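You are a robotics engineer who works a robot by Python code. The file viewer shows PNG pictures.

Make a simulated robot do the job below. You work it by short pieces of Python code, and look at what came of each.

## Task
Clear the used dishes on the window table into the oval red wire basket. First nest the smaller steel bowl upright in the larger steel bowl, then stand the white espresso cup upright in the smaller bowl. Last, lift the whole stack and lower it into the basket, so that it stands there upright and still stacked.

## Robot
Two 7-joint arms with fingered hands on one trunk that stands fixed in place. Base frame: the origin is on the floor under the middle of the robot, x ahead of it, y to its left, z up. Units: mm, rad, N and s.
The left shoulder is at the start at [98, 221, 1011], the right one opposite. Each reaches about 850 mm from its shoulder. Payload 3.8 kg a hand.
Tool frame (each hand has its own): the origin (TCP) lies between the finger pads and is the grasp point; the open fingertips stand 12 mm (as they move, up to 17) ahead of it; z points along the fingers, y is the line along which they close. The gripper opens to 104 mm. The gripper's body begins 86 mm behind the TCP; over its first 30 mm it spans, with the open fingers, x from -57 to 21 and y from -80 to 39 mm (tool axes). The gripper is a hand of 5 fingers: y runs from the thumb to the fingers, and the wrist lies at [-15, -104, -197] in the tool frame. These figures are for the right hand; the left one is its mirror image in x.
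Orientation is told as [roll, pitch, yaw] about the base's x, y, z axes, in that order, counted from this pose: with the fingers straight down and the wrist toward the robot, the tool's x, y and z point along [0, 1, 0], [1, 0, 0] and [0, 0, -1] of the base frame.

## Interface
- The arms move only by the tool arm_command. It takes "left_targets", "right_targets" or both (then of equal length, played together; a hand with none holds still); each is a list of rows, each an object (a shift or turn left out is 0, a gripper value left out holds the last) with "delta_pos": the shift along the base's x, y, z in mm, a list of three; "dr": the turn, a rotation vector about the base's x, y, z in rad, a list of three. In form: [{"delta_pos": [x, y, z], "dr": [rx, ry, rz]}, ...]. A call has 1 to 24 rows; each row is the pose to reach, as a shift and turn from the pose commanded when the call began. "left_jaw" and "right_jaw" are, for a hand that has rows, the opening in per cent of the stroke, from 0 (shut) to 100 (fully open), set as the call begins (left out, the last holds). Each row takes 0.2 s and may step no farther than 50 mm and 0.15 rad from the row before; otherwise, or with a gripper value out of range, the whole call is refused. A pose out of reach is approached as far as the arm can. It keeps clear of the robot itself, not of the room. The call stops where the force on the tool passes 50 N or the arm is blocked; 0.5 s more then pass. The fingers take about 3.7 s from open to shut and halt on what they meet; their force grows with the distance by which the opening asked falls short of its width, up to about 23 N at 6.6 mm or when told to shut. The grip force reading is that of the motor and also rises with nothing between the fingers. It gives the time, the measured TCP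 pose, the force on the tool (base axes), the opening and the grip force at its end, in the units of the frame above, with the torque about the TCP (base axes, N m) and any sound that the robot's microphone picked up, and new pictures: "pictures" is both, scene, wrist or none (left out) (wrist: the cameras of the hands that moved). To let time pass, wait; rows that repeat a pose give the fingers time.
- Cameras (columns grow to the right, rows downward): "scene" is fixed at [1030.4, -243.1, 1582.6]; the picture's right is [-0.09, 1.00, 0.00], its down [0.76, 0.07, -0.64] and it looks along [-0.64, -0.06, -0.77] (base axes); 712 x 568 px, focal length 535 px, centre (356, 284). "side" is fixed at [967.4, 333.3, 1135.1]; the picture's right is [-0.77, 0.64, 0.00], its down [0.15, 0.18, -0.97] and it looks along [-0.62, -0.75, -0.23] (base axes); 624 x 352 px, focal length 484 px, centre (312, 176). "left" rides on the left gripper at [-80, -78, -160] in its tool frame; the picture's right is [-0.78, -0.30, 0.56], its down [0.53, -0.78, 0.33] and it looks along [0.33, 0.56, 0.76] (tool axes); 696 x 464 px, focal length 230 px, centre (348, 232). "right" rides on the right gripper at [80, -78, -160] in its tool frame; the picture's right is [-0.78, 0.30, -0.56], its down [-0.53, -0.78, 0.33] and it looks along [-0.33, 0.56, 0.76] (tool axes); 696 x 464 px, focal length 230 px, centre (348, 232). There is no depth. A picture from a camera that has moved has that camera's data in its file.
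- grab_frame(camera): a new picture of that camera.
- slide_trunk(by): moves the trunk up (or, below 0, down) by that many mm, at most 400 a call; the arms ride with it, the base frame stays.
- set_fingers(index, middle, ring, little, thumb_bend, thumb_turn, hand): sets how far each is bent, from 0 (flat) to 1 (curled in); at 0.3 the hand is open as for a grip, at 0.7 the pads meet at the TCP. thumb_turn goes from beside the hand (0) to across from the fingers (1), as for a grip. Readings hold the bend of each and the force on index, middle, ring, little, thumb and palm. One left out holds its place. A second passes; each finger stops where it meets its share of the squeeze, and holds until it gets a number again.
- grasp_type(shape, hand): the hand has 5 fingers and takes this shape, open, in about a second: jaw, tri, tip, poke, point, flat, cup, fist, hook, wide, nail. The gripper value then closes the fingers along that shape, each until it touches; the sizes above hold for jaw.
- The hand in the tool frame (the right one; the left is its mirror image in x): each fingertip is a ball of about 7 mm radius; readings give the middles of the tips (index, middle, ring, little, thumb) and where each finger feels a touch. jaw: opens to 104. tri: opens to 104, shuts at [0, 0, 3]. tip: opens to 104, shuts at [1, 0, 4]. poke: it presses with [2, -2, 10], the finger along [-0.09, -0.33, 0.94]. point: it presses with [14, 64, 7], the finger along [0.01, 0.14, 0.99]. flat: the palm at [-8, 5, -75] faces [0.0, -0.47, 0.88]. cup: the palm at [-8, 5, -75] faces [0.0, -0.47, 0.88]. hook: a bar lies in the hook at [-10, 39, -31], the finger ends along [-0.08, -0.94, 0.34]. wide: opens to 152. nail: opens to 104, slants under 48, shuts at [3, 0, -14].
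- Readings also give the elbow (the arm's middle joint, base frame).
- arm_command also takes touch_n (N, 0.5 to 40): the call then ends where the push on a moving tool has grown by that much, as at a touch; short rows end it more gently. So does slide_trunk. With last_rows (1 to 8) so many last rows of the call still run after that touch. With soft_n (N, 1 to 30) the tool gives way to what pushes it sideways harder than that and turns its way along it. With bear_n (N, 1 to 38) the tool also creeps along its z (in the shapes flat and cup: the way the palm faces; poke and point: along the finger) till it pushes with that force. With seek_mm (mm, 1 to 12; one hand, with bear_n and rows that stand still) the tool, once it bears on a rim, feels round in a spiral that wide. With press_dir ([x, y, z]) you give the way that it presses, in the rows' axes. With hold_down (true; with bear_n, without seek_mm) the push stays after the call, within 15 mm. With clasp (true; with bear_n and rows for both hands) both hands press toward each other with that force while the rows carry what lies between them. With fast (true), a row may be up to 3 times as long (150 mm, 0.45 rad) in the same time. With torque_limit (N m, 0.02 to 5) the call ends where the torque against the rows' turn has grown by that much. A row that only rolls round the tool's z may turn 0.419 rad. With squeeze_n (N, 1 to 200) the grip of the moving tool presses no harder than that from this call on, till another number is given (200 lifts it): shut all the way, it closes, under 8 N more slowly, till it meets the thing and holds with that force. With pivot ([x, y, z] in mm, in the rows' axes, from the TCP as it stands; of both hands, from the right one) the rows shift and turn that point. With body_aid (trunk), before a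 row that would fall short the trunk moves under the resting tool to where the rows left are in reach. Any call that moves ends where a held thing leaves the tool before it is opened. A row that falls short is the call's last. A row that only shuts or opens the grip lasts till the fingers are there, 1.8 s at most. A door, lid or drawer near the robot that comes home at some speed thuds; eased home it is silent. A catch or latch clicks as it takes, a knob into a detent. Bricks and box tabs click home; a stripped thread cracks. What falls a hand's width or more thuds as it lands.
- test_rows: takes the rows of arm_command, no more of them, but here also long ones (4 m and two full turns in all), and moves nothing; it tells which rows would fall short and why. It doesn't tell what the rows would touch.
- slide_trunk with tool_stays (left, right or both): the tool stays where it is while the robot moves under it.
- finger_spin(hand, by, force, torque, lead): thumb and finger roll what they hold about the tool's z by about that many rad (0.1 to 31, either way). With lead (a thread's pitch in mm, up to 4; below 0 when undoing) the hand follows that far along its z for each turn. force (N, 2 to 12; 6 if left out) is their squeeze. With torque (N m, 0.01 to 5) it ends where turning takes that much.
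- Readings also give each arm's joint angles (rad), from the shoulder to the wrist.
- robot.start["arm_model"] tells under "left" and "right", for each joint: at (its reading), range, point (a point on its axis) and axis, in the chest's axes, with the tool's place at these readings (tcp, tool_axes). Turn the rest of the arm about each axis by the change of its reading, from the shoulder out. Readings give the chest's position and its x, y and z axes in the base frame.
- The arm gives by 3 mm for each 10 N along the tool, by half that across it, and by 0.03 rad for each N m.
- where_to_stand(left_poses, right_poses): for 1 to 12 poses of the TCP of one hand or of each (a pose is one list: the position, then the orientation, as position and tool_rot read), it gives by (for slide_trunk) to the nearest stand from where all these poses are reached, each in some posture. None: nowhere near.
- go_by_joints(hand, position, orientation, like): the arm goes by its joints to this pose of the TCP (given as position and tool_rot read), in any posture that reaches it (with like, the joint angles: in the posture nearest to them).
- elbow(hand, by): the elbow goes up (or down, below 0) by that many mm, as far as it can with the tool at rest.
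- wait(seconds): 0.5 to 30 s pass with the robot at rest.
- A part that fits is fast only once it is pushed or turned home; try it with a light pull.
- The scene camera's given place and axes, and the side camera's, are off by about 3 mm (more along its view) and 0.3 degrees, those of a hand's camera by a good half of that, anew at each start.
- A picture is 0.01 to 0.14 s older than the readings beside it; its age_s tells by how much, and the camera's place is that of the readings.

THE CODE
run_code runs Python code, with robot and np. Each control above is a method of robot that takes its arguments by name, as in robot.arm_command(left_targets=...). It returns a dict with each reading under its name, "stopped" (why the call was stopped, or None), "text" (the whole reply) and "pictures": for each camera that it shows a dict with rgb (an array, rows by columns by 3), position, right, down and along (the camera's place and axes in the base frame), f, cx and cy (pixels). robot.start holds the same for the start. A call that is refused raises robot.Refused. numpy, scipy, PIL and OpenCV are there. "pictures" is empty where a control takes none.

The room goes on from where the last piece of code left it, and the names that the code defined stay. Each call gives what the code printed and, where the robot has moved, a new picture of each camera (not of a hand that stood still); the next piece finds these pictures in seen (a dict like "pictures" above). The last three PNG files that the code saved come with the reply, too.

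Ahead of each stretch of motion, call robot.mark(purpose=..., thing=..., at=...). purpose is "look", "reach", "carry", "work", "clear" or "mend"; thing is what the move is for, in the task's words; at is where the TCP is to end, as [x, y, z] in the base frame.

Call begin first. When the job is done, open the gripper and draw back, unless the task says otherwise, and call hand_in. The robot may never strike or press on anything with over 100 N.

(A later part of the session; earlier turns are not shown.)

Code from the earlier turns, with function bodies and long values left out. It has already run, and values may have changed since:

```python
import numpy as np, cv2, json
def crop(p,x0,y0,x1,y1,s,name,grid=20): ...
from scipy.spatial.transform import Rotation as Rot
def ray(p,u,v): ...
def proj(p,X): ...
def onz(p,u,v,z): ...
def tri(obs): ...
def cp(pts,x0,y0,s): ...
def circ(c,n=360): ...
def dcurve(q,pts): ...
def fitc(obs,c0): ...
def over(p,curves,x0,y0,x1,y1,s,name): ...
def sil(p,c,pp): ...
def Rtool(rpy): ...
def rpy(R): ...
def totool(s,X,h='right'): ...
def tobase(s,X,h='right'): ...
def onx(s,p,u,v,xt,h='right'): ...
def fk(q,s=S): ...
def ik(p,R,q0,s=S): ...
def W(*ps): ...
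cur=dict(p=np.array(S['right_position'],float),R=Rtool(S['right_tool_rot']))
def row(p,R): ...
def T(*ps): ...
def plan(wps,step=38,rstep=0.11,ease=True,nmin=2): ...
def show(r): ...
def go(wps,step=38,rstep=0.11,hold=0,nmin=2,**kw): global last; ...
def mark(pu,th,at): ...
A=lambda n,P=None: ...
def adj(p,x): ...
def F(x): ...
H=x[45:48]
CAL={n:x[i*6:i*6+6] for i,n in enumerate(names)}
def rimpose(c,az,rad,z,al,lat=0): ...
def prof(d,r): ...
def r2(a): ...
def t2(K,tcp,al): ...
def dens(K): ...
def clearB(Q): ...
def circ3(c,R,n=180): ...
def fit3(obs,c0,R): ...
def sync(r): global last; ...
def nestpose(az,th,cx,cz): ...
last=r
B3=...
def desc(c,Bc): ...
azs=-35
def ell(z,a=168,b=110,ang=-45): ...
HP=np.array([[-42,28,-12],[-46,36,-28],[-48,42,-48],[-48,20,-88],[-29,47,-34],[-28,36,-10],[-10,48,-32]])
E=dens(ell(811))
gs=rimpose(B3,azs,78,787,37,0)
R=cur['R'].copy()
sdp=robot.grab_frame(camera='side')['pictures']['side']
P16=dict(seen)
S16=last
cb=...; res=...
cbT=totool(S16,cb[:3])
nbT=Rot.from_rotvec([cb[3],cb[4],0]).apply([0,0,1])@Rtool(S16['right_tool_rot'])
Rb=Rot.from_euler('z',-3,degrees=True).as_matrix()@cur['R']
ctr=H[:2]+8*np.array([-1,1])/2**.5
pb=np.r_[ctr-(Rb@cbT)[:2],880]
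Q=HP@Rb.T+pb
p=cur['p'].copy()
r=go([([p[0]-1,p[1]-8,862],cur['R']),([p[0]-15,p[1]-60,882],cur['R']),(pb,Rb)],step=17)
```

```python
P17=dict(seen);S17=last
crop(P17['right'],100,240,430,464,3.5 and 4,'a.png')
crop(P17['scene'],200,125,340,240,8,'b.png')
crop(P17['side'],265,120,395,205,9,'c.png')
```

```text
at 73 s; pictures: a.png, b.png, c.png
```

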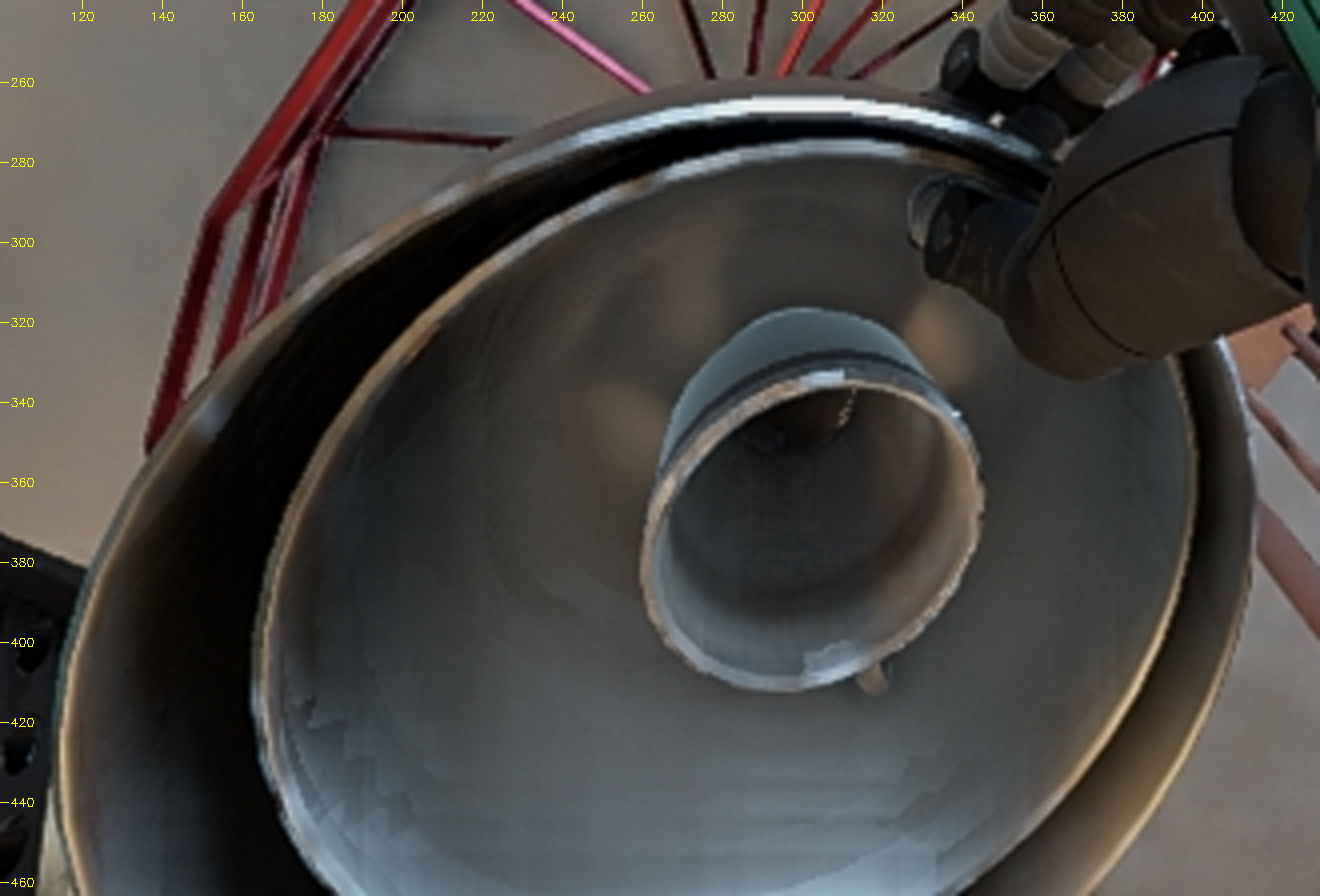

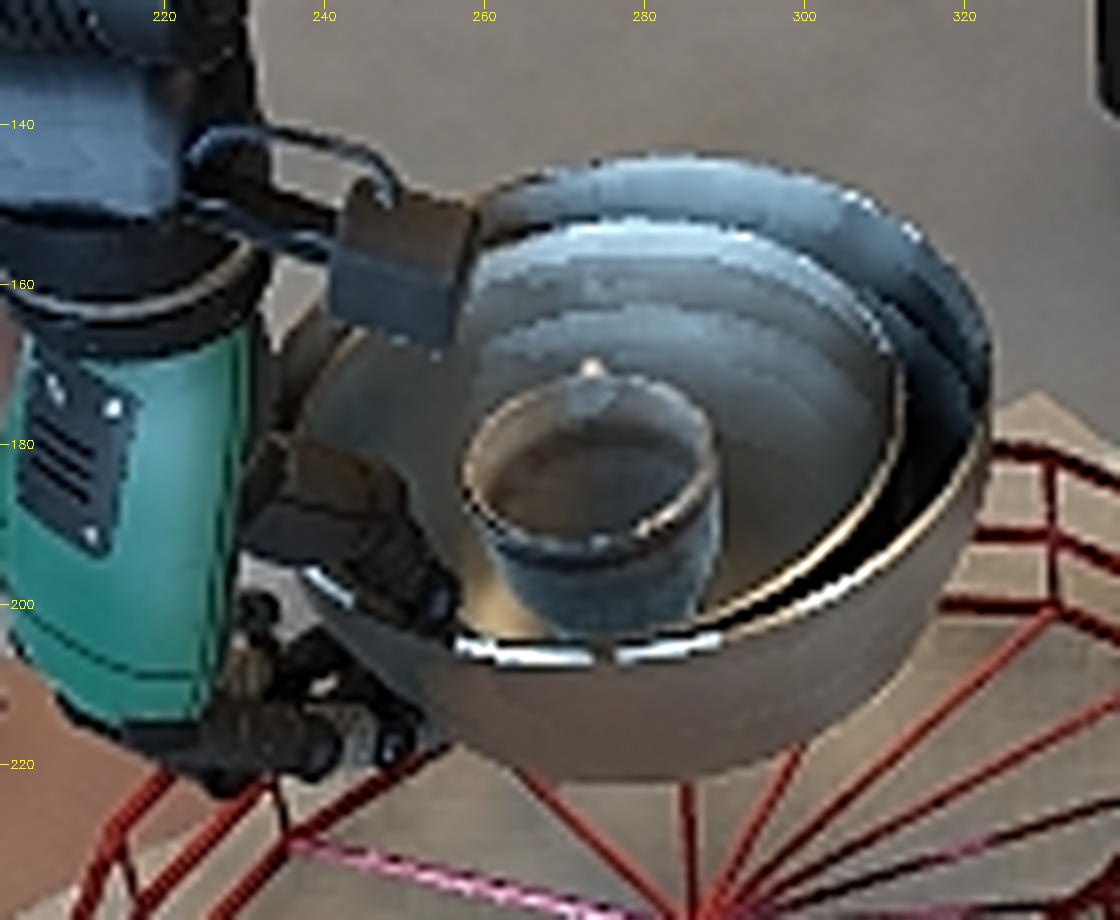

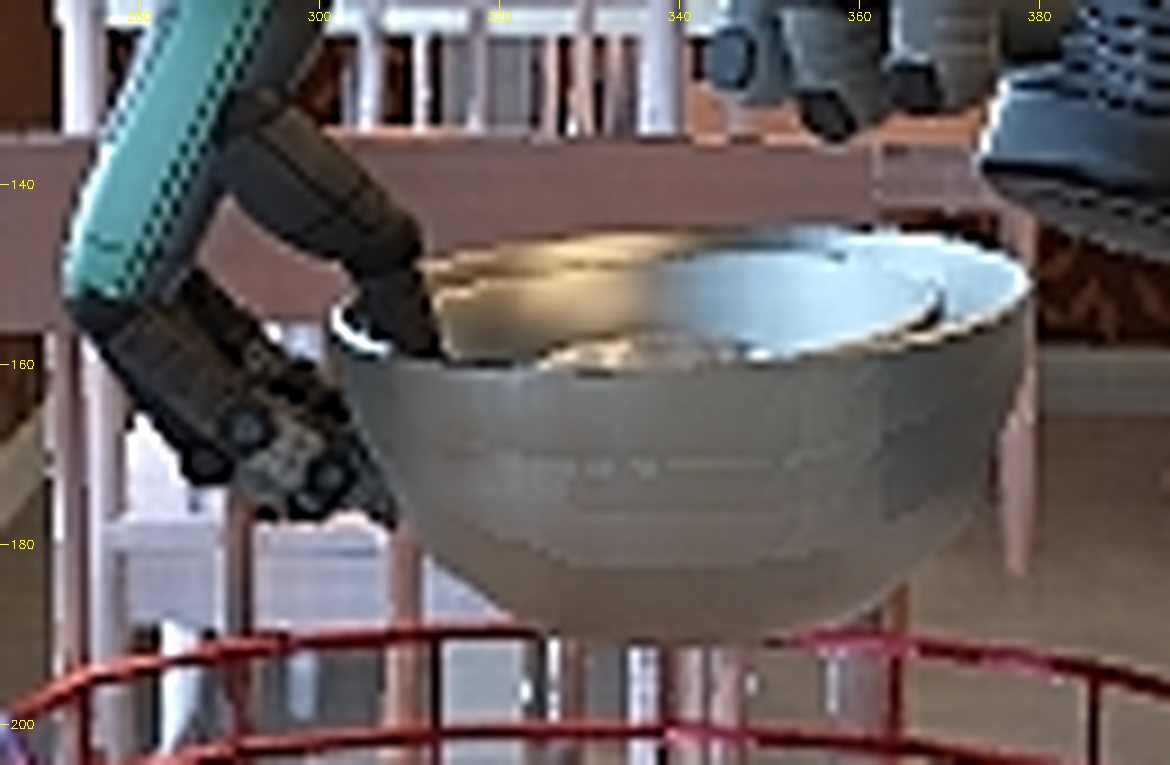

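```python
a_sc,a_sd,a_rt=[A(n,P17) for n in ('scene','side','right')]
ob=[(a_rt,cp([(75,890),(55,740),(100,550),(200,385),(340,255),(540,143),(780,95),(950,110),(1235,360),(1257,510),(1220,680),(1095,890)],100,240,4)),
 (a_sc,cp([(300,325),(520,180),(680,153),(850,190),(960,285),(992,390),(930,520),(790,620),(600,664),(420,640),(320,595)],200,125,8)),
 (a_sd,cp([(328,318),(450,258),(700,229),(900,231),(1000,250),(1032,282),(960,330),(750,367),(520,372),(380,355)],265,120,9))]
for o in (ob[1:],ob):
    cb,res=fit3(o,[221,-467,922,0,0],90);print(cb,res);desc(cb,H)
nb=Rot.from_rotvec([cb[3],cb[4],0]).apply([0,0,1]);cbT=totool(S17,cb[:3]);print(cbT)
sync(S17)
Rl=Rot.from_rotvec([-cb[3],-cb[4],0]).as_matrix()@cur['R']
HP=np.array([[-42,28,-12],[-46,33,-28],[-48,36,-48],[-29,45,-34],[-28,36,-10],[-10,48,-32],[10,38,-32]])
for dy in (0,4,8):
  for off in (8,14):
    Rb=Rot.from_euler('z',dy,degrees=True).as_matrix()@Rl
    pb=np.r_[H[:2]+off*np.array([-1,1])/2**.5,835]-Rb@cbT;Q=HP@Rb.T+pb
    print(dy,off,pb,rpy(Rb),[int(np.linalg.norm(E[:,:2]-q[:2],axis=1).min()) for q in Q],Q[:,2].round())
over(a_rt,[ell(750),ell(811)],120,140,430,380,3,'a.png')
```

```text
[ 217.848 -473.868  926.513    0.038    0.063] [-0.9 -0.1  0.6  0.3 -0.5  0.1 -0.1 -0.  -0.3 -0.6  0.3  0.4  0.3 -0.1  0.   0.  -0.3  0.3  0.2  0.   0.2]
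tilt 4.2 high az 149.0 offset [ -8.982  -1.524 173.696] high pt [ 155.304 -436.03   931.939] R 80.216507787179
[ 217.988 -472.71   927.139    0.041    0.064] [ 0.1 -0.   0.   0.5 -0.1  0.  -0.7  0.   0.  -0.1 -0.4  0.6 -0.5 -0.1  0.4 -0.2 -1.1 -0.4 -0.4 -0.1 -0.2 -0.3  0.8  0.7  0.3 -0.2 -0.2 -0.3 -0.5
  0.5  0.4  0.2  0.4]
tilt 4.4 high az 148.0 offset [ -8.842  -0.365 174.322] high pt [ 156.822 -432.704  932.723] R 80.45157926483161
[ -0.221 -89.132   5.163]
0 8 [ 283.432 -514.246  792.183] [ 0.013  0.558 -0.654] [45, 34, 25, 34, 53, 35, 37] [787. 798. 813. 797. 781. 794. 799.]
0 14 [ 279.189 -510.003  792.183] [ 0.013  0.558 -0.654] [49, 38, 29, 39, 57, 41, 42] [787. 798. 813. 797. 781. 794. 799.]
4 8 [ 286.598 -509.787  792.183] [ 0.013  0.558 -0.584] [50, 39, 27, 36, 54, 34, 33] [787. 798. 813. 797. 781. 794. 799.]
4 14 [ 282.355 -505.545  792.183] [ 0.013  0.558 -0.584] [54, 44, 33, 42, 60, 39, 37] [787. 798. 813. 797. 781. 794. 799.]
8 8 [ 289.445 -505.118  792.183] [ 0.013  0.558 -0.515] [54, 41, 29, 34, 55, 31, 29] [787. 798. 813. 797. 781. 794. 799.]
8 14 [ 285.202 -500.876  792.183] [ 0.013  0.558 -0.515] [59, 47, 35, 40, 60, 36, 33] [787. 798. 813. 797. 781. 794. 799.]
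at 73 s; pictures: a.png
```

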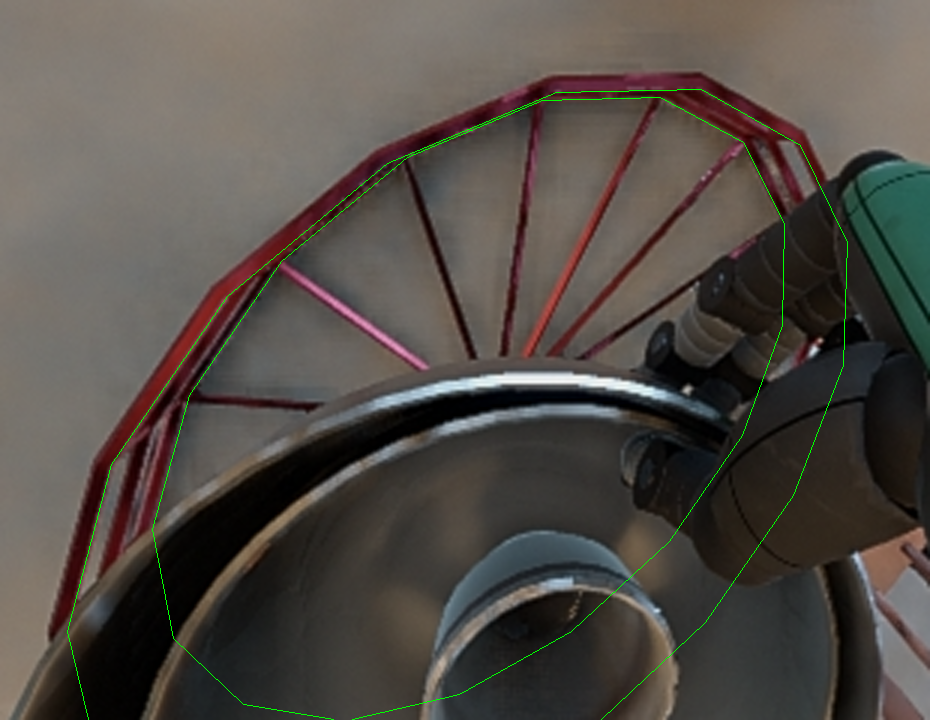

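```python
Rb=Rot.from_euler('z',3,degrees=True).as_matrix()@Rl
pb=np.r_[H[:2]+9*np.array([-1,1])/2**.5+1.2,835]-Rb@cbT
mark('carry','stack of bowls and cup',pb)
r=go([(pb+[0,0,58],Rb),(pb+[0,0,12],Rb)],step=12,rstep=.03)
if r and not r['stopped'] and r['right_contact_force'][2]<-3:
    r=go([(pb+[0,0,-7],Rb)],step=2,touch_n=4.5)
sdp=robot.grab_frame(camera='side')['pictures']['side'];crop(sdp,255,150,420,255,7,'a.png')
```

```text
9 rows
t: 74.9
right_position: [287.1, -508.1, 804.3]
right_tool_rot: [0.009, 0.562, -0.601]
right_contact_force: [0.9, -0.1, -5.1]
right_torque: [-0.22, -0.33, 0.02]
right_gripper_width: 3.1
right_finger_force: 21.1
right_shape: jaw
right_bend: [0.71, 0.71, 0.72, 0.72, 0.62, 1.0]
right_finger forces: [13.9, 6.4, 0.1, 0.0, 18.3, 0.0]
right_fingertips: [[6.5, 2.6, 2.1], [-13.0, 2.5, 3.2], [-27.5, 0.3, 0.9], [-43.4, 2.2, -12.1], [-0.2, -15.6, 1.8]]
right_touch: [[4.5, -2.1, 4.4], [-11.7, 0.0, 3.1], -, -, [0.0, -21.3, -29.3]]
right_joint angles: [-0.827, 0.984, 1.377, 2.082, 1.407, -1.752, 0.529]
right_elbow: [-22.6, -479.1, 950.8]
right joints allow a turn about the tool's z of: [0.698, -1.92]
trunk travel left (down, up): [-107.0, 349.0]
chest position: [59.6, -0.2, 1022.0]
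11 rows
t: 77.7
right_position: [287.9, -510.1, 790.0]
right_tool_rot: [0.004, 0.558, -0.604]
right_contact_force: [1.2, -0.9, 1.5]
right_torque: [-0.17, -0.18, -0.01]
right_gripper_width: 3.8
right_finger_force: 21.3
right_shape: jaw
right_bend: [0.72, 0.71, 0.72, 0.72, 0.62, 1.0]
right_finger forces: [13.0, 5.2, 0.0, 0.0, 18.2, 0.1]
right_fingertips: [[5.1, 0.4, 2.5], [-10.6, 2.3, 2.5], [-27.5, 0.3, 0.9], [-43.4, 2.2, -12.1], [-0.2, -15.6, 1.8]]
right_touch: [[4.8, -3.9, 3.1], [-9.6, -2.2, 3.9], -, -, [-1.2, -11.4, 2.2]]
right_joint angles: [-0.829, 0.974, 1.339, 2.08, 1.384, -1.712, 0.524]
right_elbow: [-25.4, -479.7, 945.1]
right joints allow a turn about the tool's z of: [0.873, -1.92]
trunk travel left (down, up): [-107.0, 349.0]
chest position: [59.3, 0.3, 1022.0]
stopped in row 11 (right hand): the force on the tool changed by as much as was asked; the commanded pose now lies on the row's line, as far along as the tool got
at 78 s; pictures: scene, right, side, a.png
```

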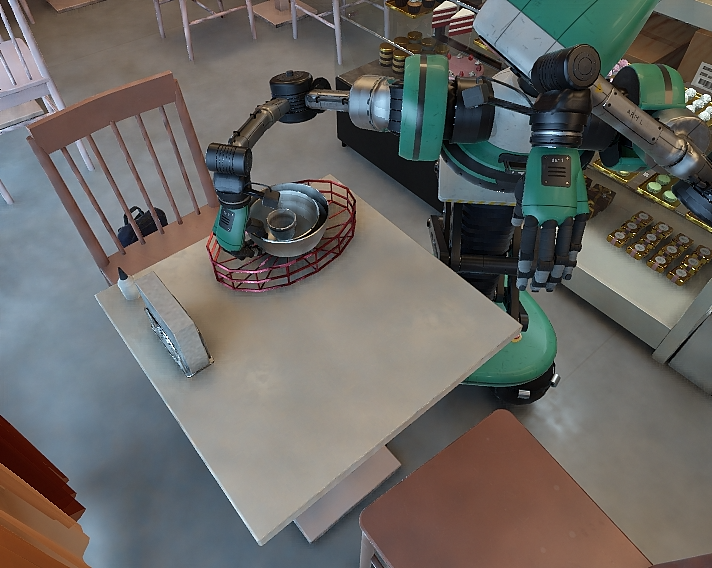

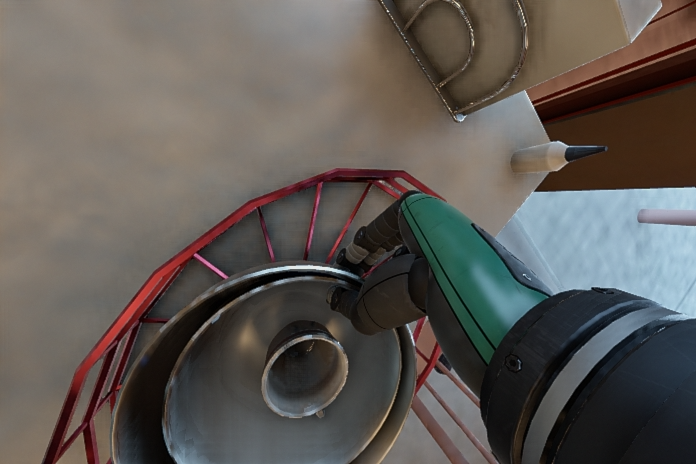

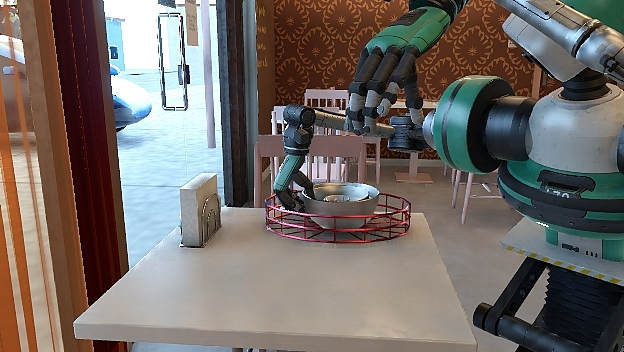

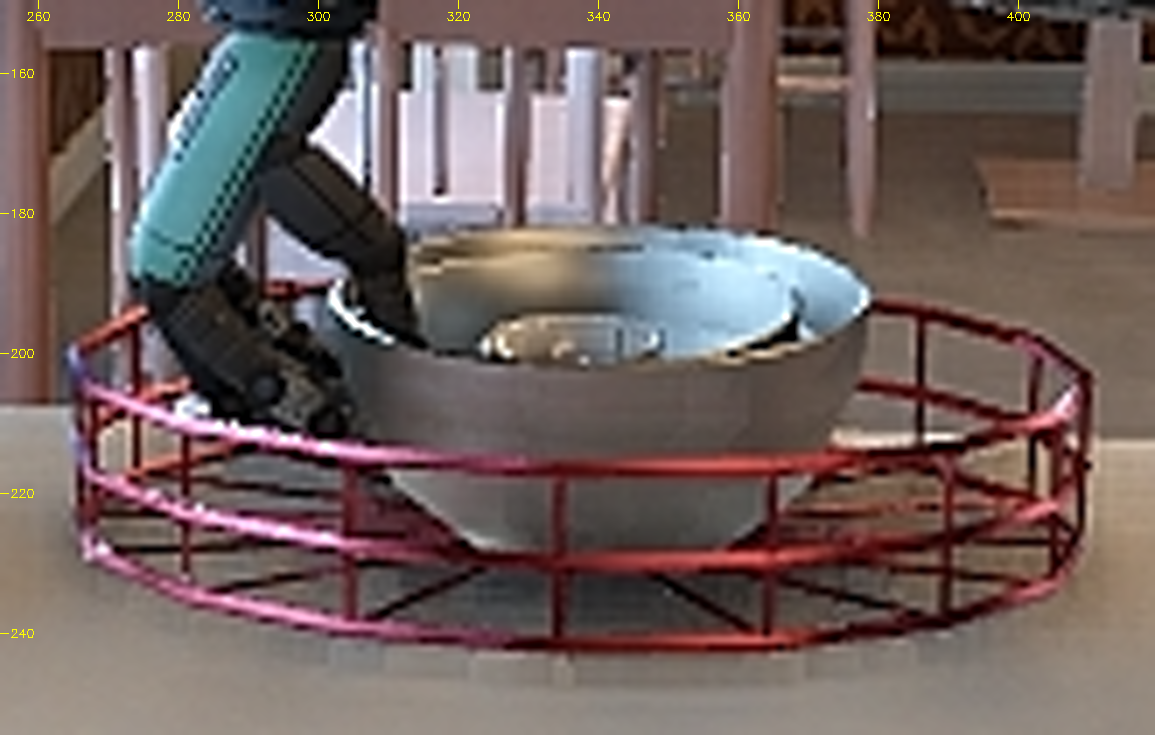

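```python
P18=dict(seen);S18=last
crop(P18['right'],100,240,430,464,4,'a.png')
crop(P18['scene'],205,165,345,280,8,'b.png')
```

```text
at 78 s; pictures: a.png, b.png
```

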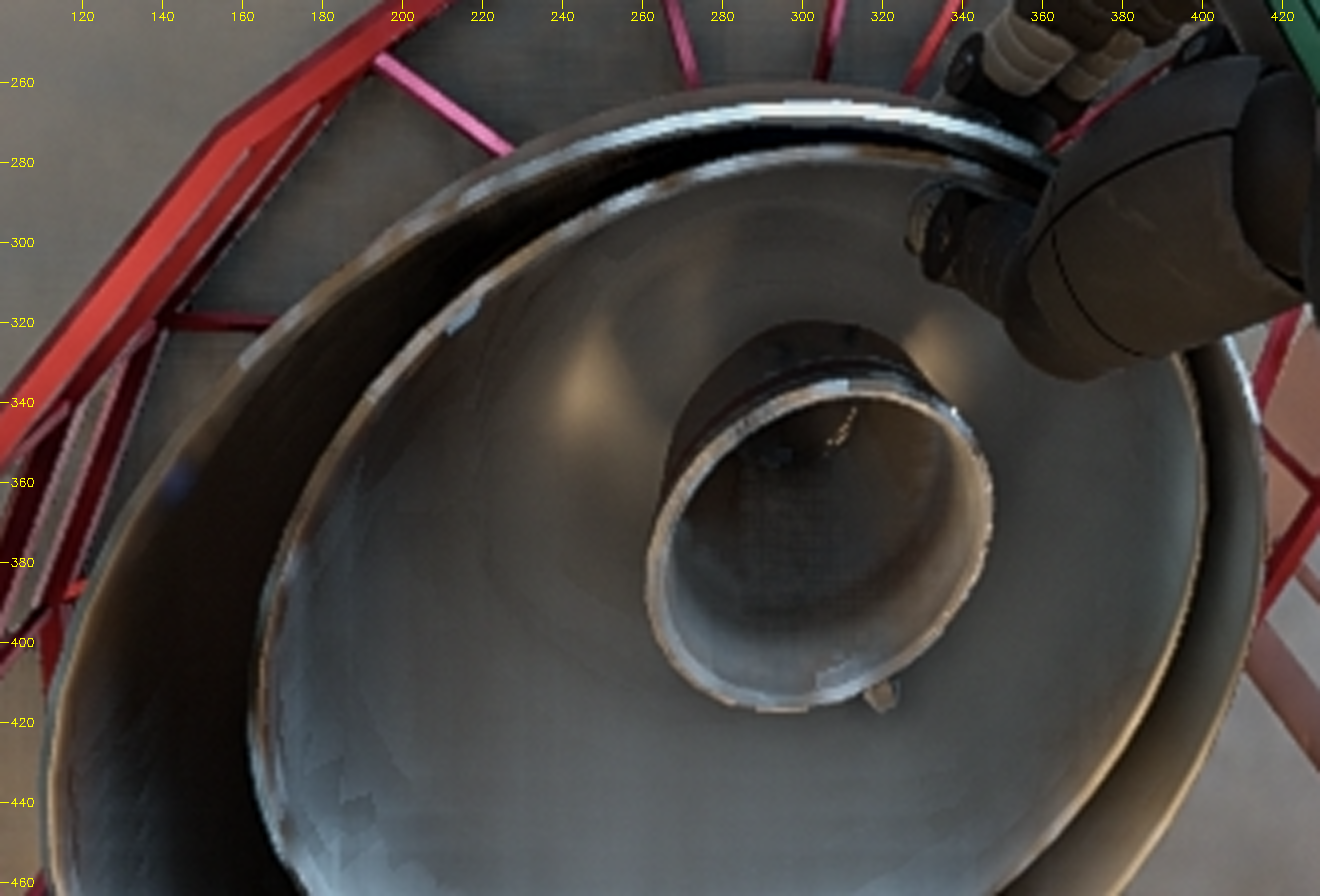

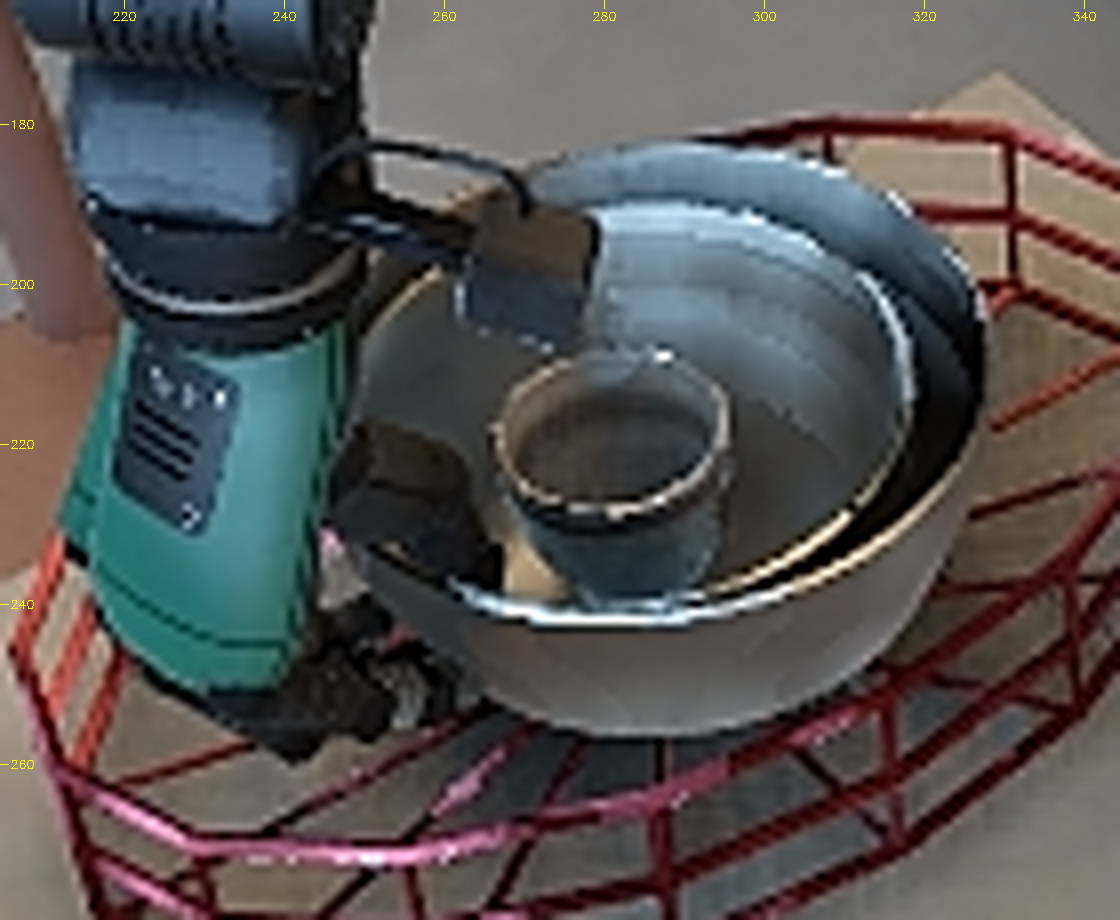

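```python
a_sc,a_sd,a_rt=[A(n,P18) for n in ('scene','side','right')]
cb,res=fit3([(a_rt,cp([(55,890),(48,760),(100,570),(230,372),(380,240),(560,148),(800,100),(960,113),(1245,360),(1268,520),(1230,700),(1118,890)],100,240,4)),
 (a_sc,cp([(520,172),(690,141),(850,175),(955,262),(987,370),(930,495),(790,595),(600,630),(460,610),(350,555)],205,165,8))],[221,-467,835,0,0],90);print(cb,np.abs(res).max());desc(cb,H)
cs,res=fit3([(a_rt,cp([(298,890),(248,730),(290,535),(400,355),(580,212),(850,143),(1185,365),(1208,500),(1165,675),(1003,890)],100,240,4)),
 (a_sc,cp([(400,292),(650,202),(800,235),(890,315),(916,400),(860,510),(730,590)],205,165,8))],[228,-472,830,0,0],75);print(cs,np.abs(res).max());desc(cs,cb)
cc,res=fit3([(a_rt,cp([(645,585),(670,490),(750,410),(850,379),(950,405),(994,505),(955,615),(860,700),(780,714),(680,675)],100,240,4)),
 (a_sc,cp([(492,440),(530,375),(620,347),(705,372),(733,425),(690,490),(610,517),(530,500)],205,165,8))],[228,-472,815,0,0],31);print(cc,np.abs(res).max());desc(cc,cb)
sync(S18)
uo=cur['R'][:,1].copy();uo[2]=0;uo/=np.linalg.norm(uo)
rad=lambda X:((np.array(X)[...,:3]-cb[:3])@uo).round(1)
print('cup edge',rad(cc)+31,'small inner',rad(cs)+71.5)
Q=tobase(S18,[[0,-24.5,3],[0,-32,-14],[0,-37.5,-49],[6,23,4],[-11,23,4]]);print(rad(Q),Q[:,2])
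```

```text
[ 220.836 -466.288  835.42     0.026    0.019] 1.7
tilt 1.8 high az 126.0 offset [-5.994  6.056 82.603] high pt [ 177.048 -407.55   837.732] R 81.7099853404653
[ 226.136 -470.904  830.657    0.032    0.043] 1.5
tilt 3.1 high az 143.0 offset [ 5.3   -4.615 -4.763] high pt [ 167.842 -426.644  834.626] R 66.18205185921681
[ 223.307 -475.969  817.504    0.024    0.05 ] 0.8
tilt 3.2 high az 154.0 offset [  2.47   -9.681 -17.916] high pt [ 157.052 -444.879  821.582] R 67.28133477846198
cup edge 38.5 small inner 78.5
[57.7 60.3 74.2 97.5 97.5] [800.428 818.82  851.423 774.449 774.391]
at 78 s; pictures: none, as the robot has not moved
```

```python
p=cur['p'].copy();R=cur['R'].copy()
end=(p+[125,-10,165],[0,0.25,-0.4])
wps=[(p+uo*6+[0,0,42],R),(p+uo*14+[0,0,88],R),end]
print(T(*wps))
mark('clear','stack of bowls and cup',end[0])
r=go([(p,R)],nmin=1,right_jaw=32)
if r and r['right_gripper_width']>28 and max(r['right_finger forces'])<1.5:
    r=go(wps,step=18,rstep=.07)
```

```text
every row is in reach
right fingertips at the last pose, as now bent (base frame): [[413.0, -515.0, 952.0], [409.0, -529.0, 952.0], [401.0, -544.0, 954.0], [400.0, -561.0, 966.0], [397.0, -513.0, 957.0]]
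2 rows
t: 79.3
right_position: [287.8, -510.3, 789.5]
right_tool_rot: [0.008, 0.573, -0.601]
right_contact_force: [-0.5, 0.6, 0.1]
right_mean force: [0.13, -0.06, 0.43]
right_torque: [0.02, -0.03, 0.01]
right_gripper_width: 34.7
right_finger_force: 0.0
right_shape: jaw
right_bend: [0.58, 0.58, 0.57, 0.57, 0.56, 1.0]
right_finger forces: [0.0, 0.0, 0.1, 0.1, 0.0, 0.1]
right_fingertips: [[6.2, 23.1, 3.4], [-11.1, 22.7, 3.9], [-26.7, 24.6, -0.2], [-42.4, 26.5, -11.5], [0.0, -25.6, 2.8]]
right_joint angles: [-0.831, 0.979, 1.335, 2.072, 1.391, -1.719, 0.522]
right_elbow: [-25.9, -482.0, 948.4]
right joints allow a turn about the tool's z of: [0.873, -1.92]
trunk travel left (down, up): [-107.0, 349.0]
chest position: [59.4, 0.1, 1022.0]
14 rows
t: 82.6
right_position: [411.3, -519.6, 955.2]
right_tool_rot: [0.006, 0.263, -0.401]
right_contact_force: [-0.1, 0.4, 0.8]
right_torque: [0.0, 0.03, -0.01]
right_gripper_width: 34.2
right_finger_force: 0.1
right_shape: jaw
right_bend: [0.57, 0.58, 0.57, 0.57, 0.56, 1.0]
right_finger forces: [0.1, 0.0, 0.0, 0.0, 0.0, 0.0]
right_fingertips: [[6.2, 23.1, 3.4], [-11.1, 22.7, 3.9], [-26.7, 24.6, -0.2], [-42.4, 26.5, -11.5], [0.0, -25.6, 2.8]]
right_joint angles: [-0.684, 1.398, 1.566, 1.829, 1.445, -1.785, 0.435]
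right_elbow: [80.2, -515.6, 996.8]
right joints allow a turn about the tool's z of: [0.524, -1.571]
trunk travel left (down, up): [-107.0, 349.0]
chest position: [59.7, 0.1, 1021.4]
at 83 s; pictures: scene, right, side
```

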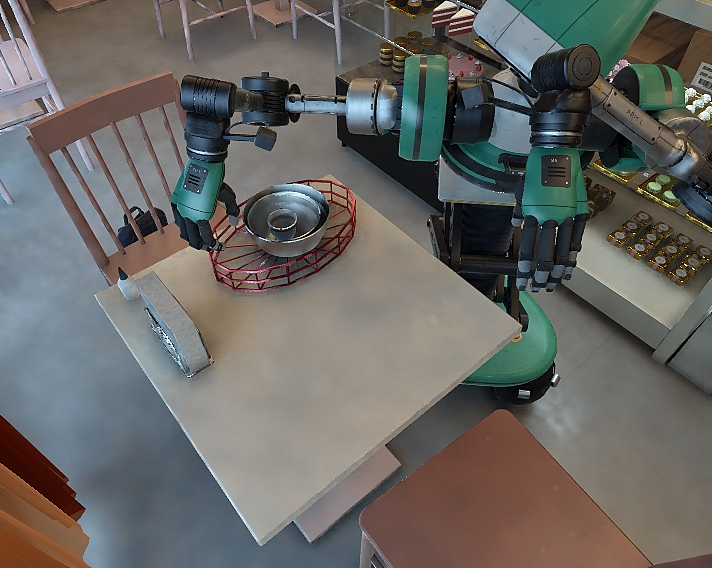

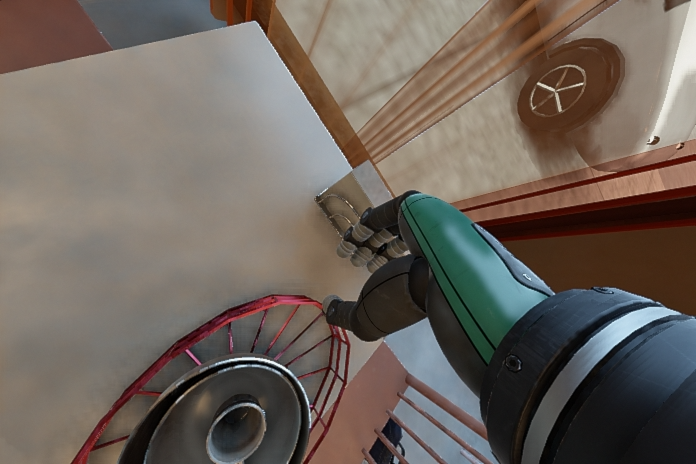

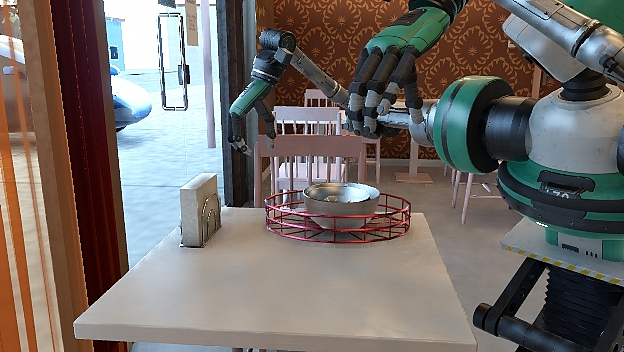

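```python
P19=dict(seen)
e=cur['p']+[0,0,85]
mark('clear','stack of bowls and cup',e)
r=go([(e,[0,0.05,-0.2])],step=12,right_jaw=100)
PF={n:robot.grab_frame(camera=n)['pictures'][n] for n in ('scene','side','right')}
over(A('scene',PF),[ell(750),ell(811)],195,165,370,300,7,'a.png')
crop(PF['side'],255,160,420,255,7,'b.png')
crop(PF['right'],40,230,340,464,4,'c.png')
```

```text
9 rows
t: 84.8
right_position: [412.1, -518.8, 1040.8]
right_tool_rot: [0.003, 0.064, -0.199]
right_contact_force: [0.2, 0.4, -0.6]
right_torque: [-0.01, -0.03, 0.06]
right_gripper_width: 98.1
right_finger_force: 0.0
right_shape: jaw
right_bend: [0.31, 0.3, 0.3, 0.33, 0.34, 0.97]
right_finger forces: [0.0, 0.0, 0.0, 0.1, 0.1, 0.1]
right_fingertips: [[5.8, 56.9, 3.1], [-10.9, 58.0, 4.0], [-27.9, 60.0, -0.5], [-41.8, 53.8, -16.4], [0.7, -60.5, 3.2]]
right_joint angles: [-0.536, 1.443, 1.662, 1.782, 1.492, -1.808, 0.23]
right_elbow: [90.9, -516.4, 1005.7]
right joints allow a turn about the tool's z of: [0.524, -1.222]
trunk travel left (down, up): [-107.0, 349.0]
chest position: [59.7, 0.2, 1021.4]
at 87 s; pictures: scene, right, side, a.png, b.png, c.png
```

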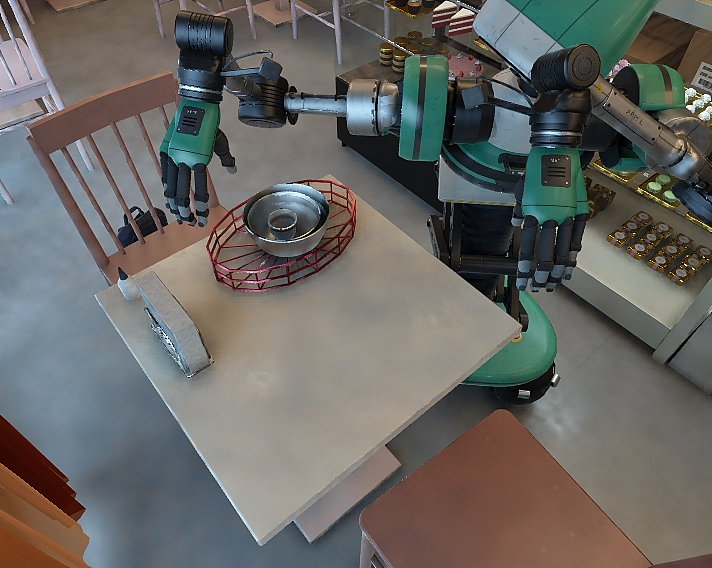

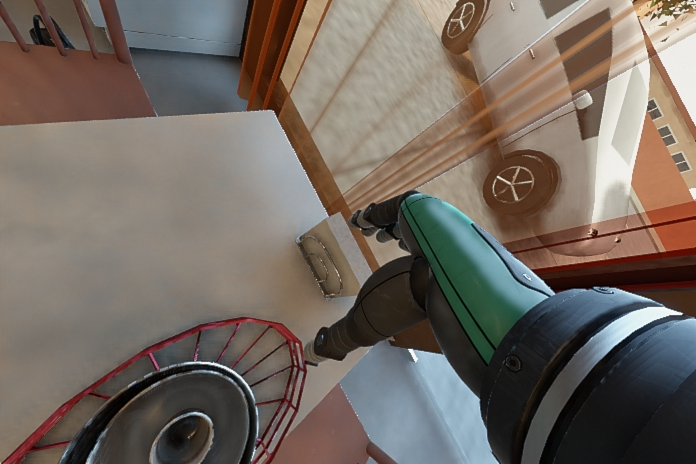

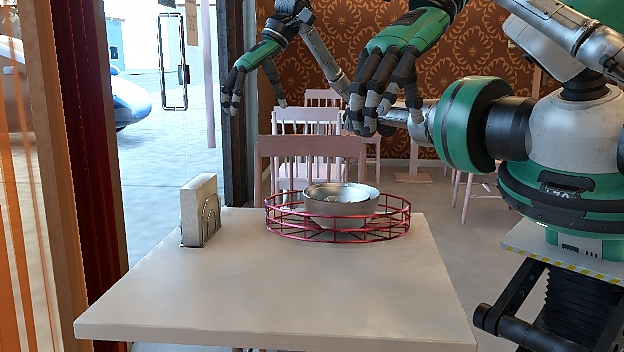

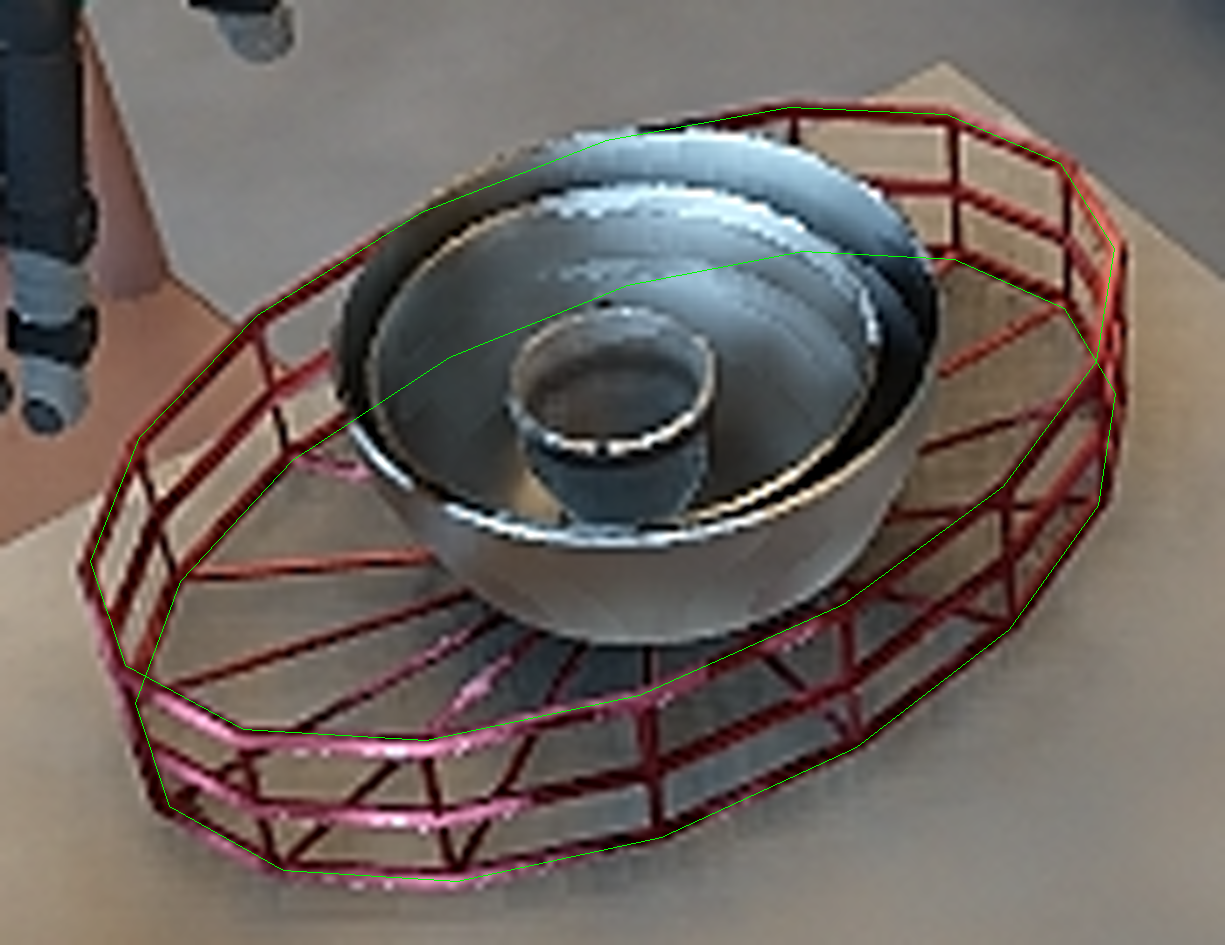

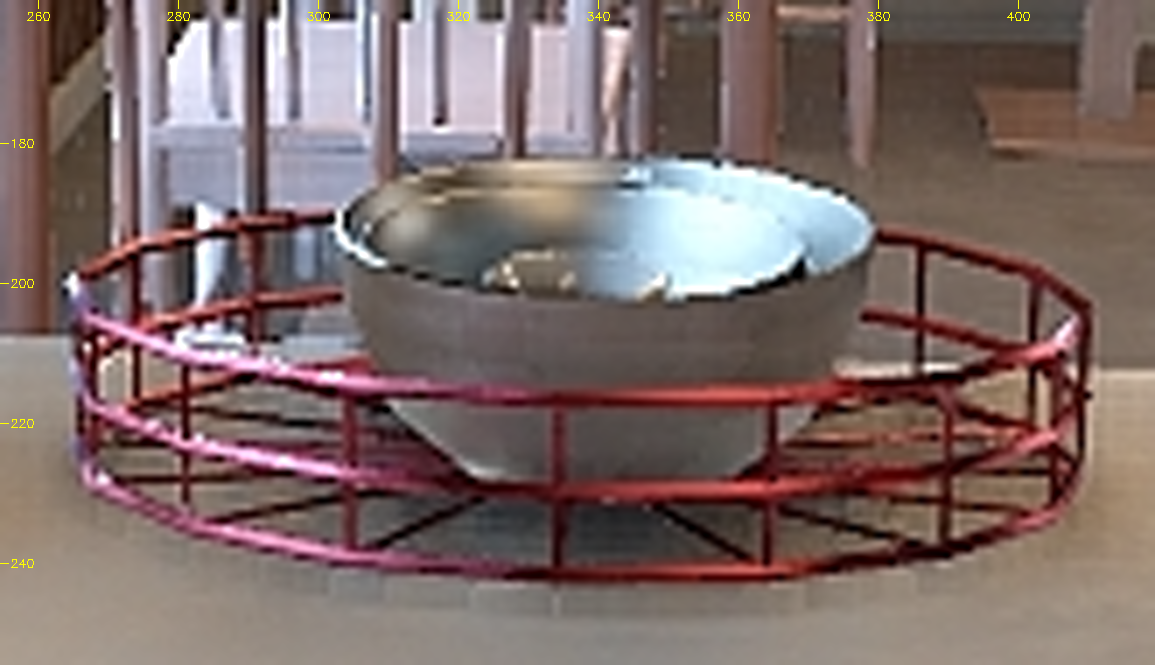

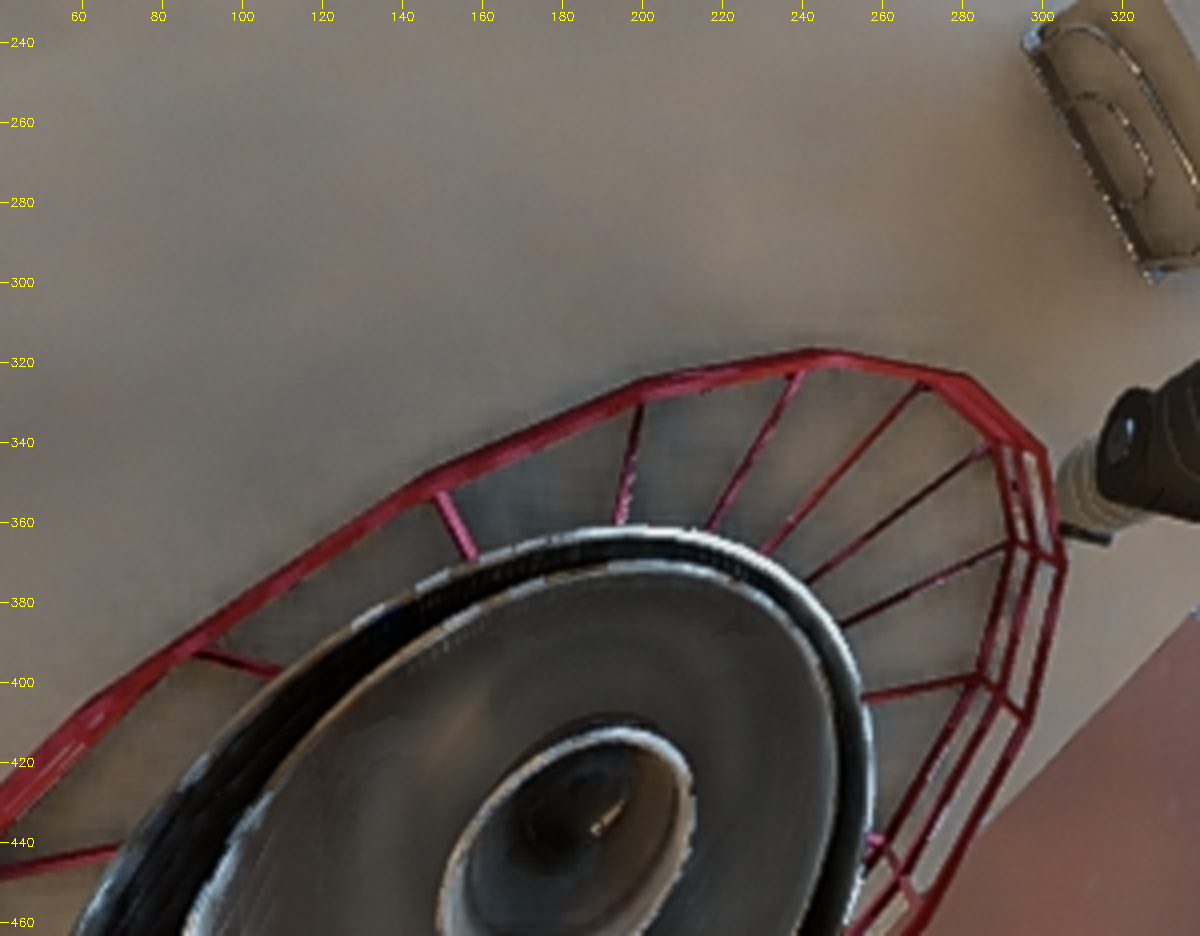

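Request:
hand_in()

```text
Handed in.
```

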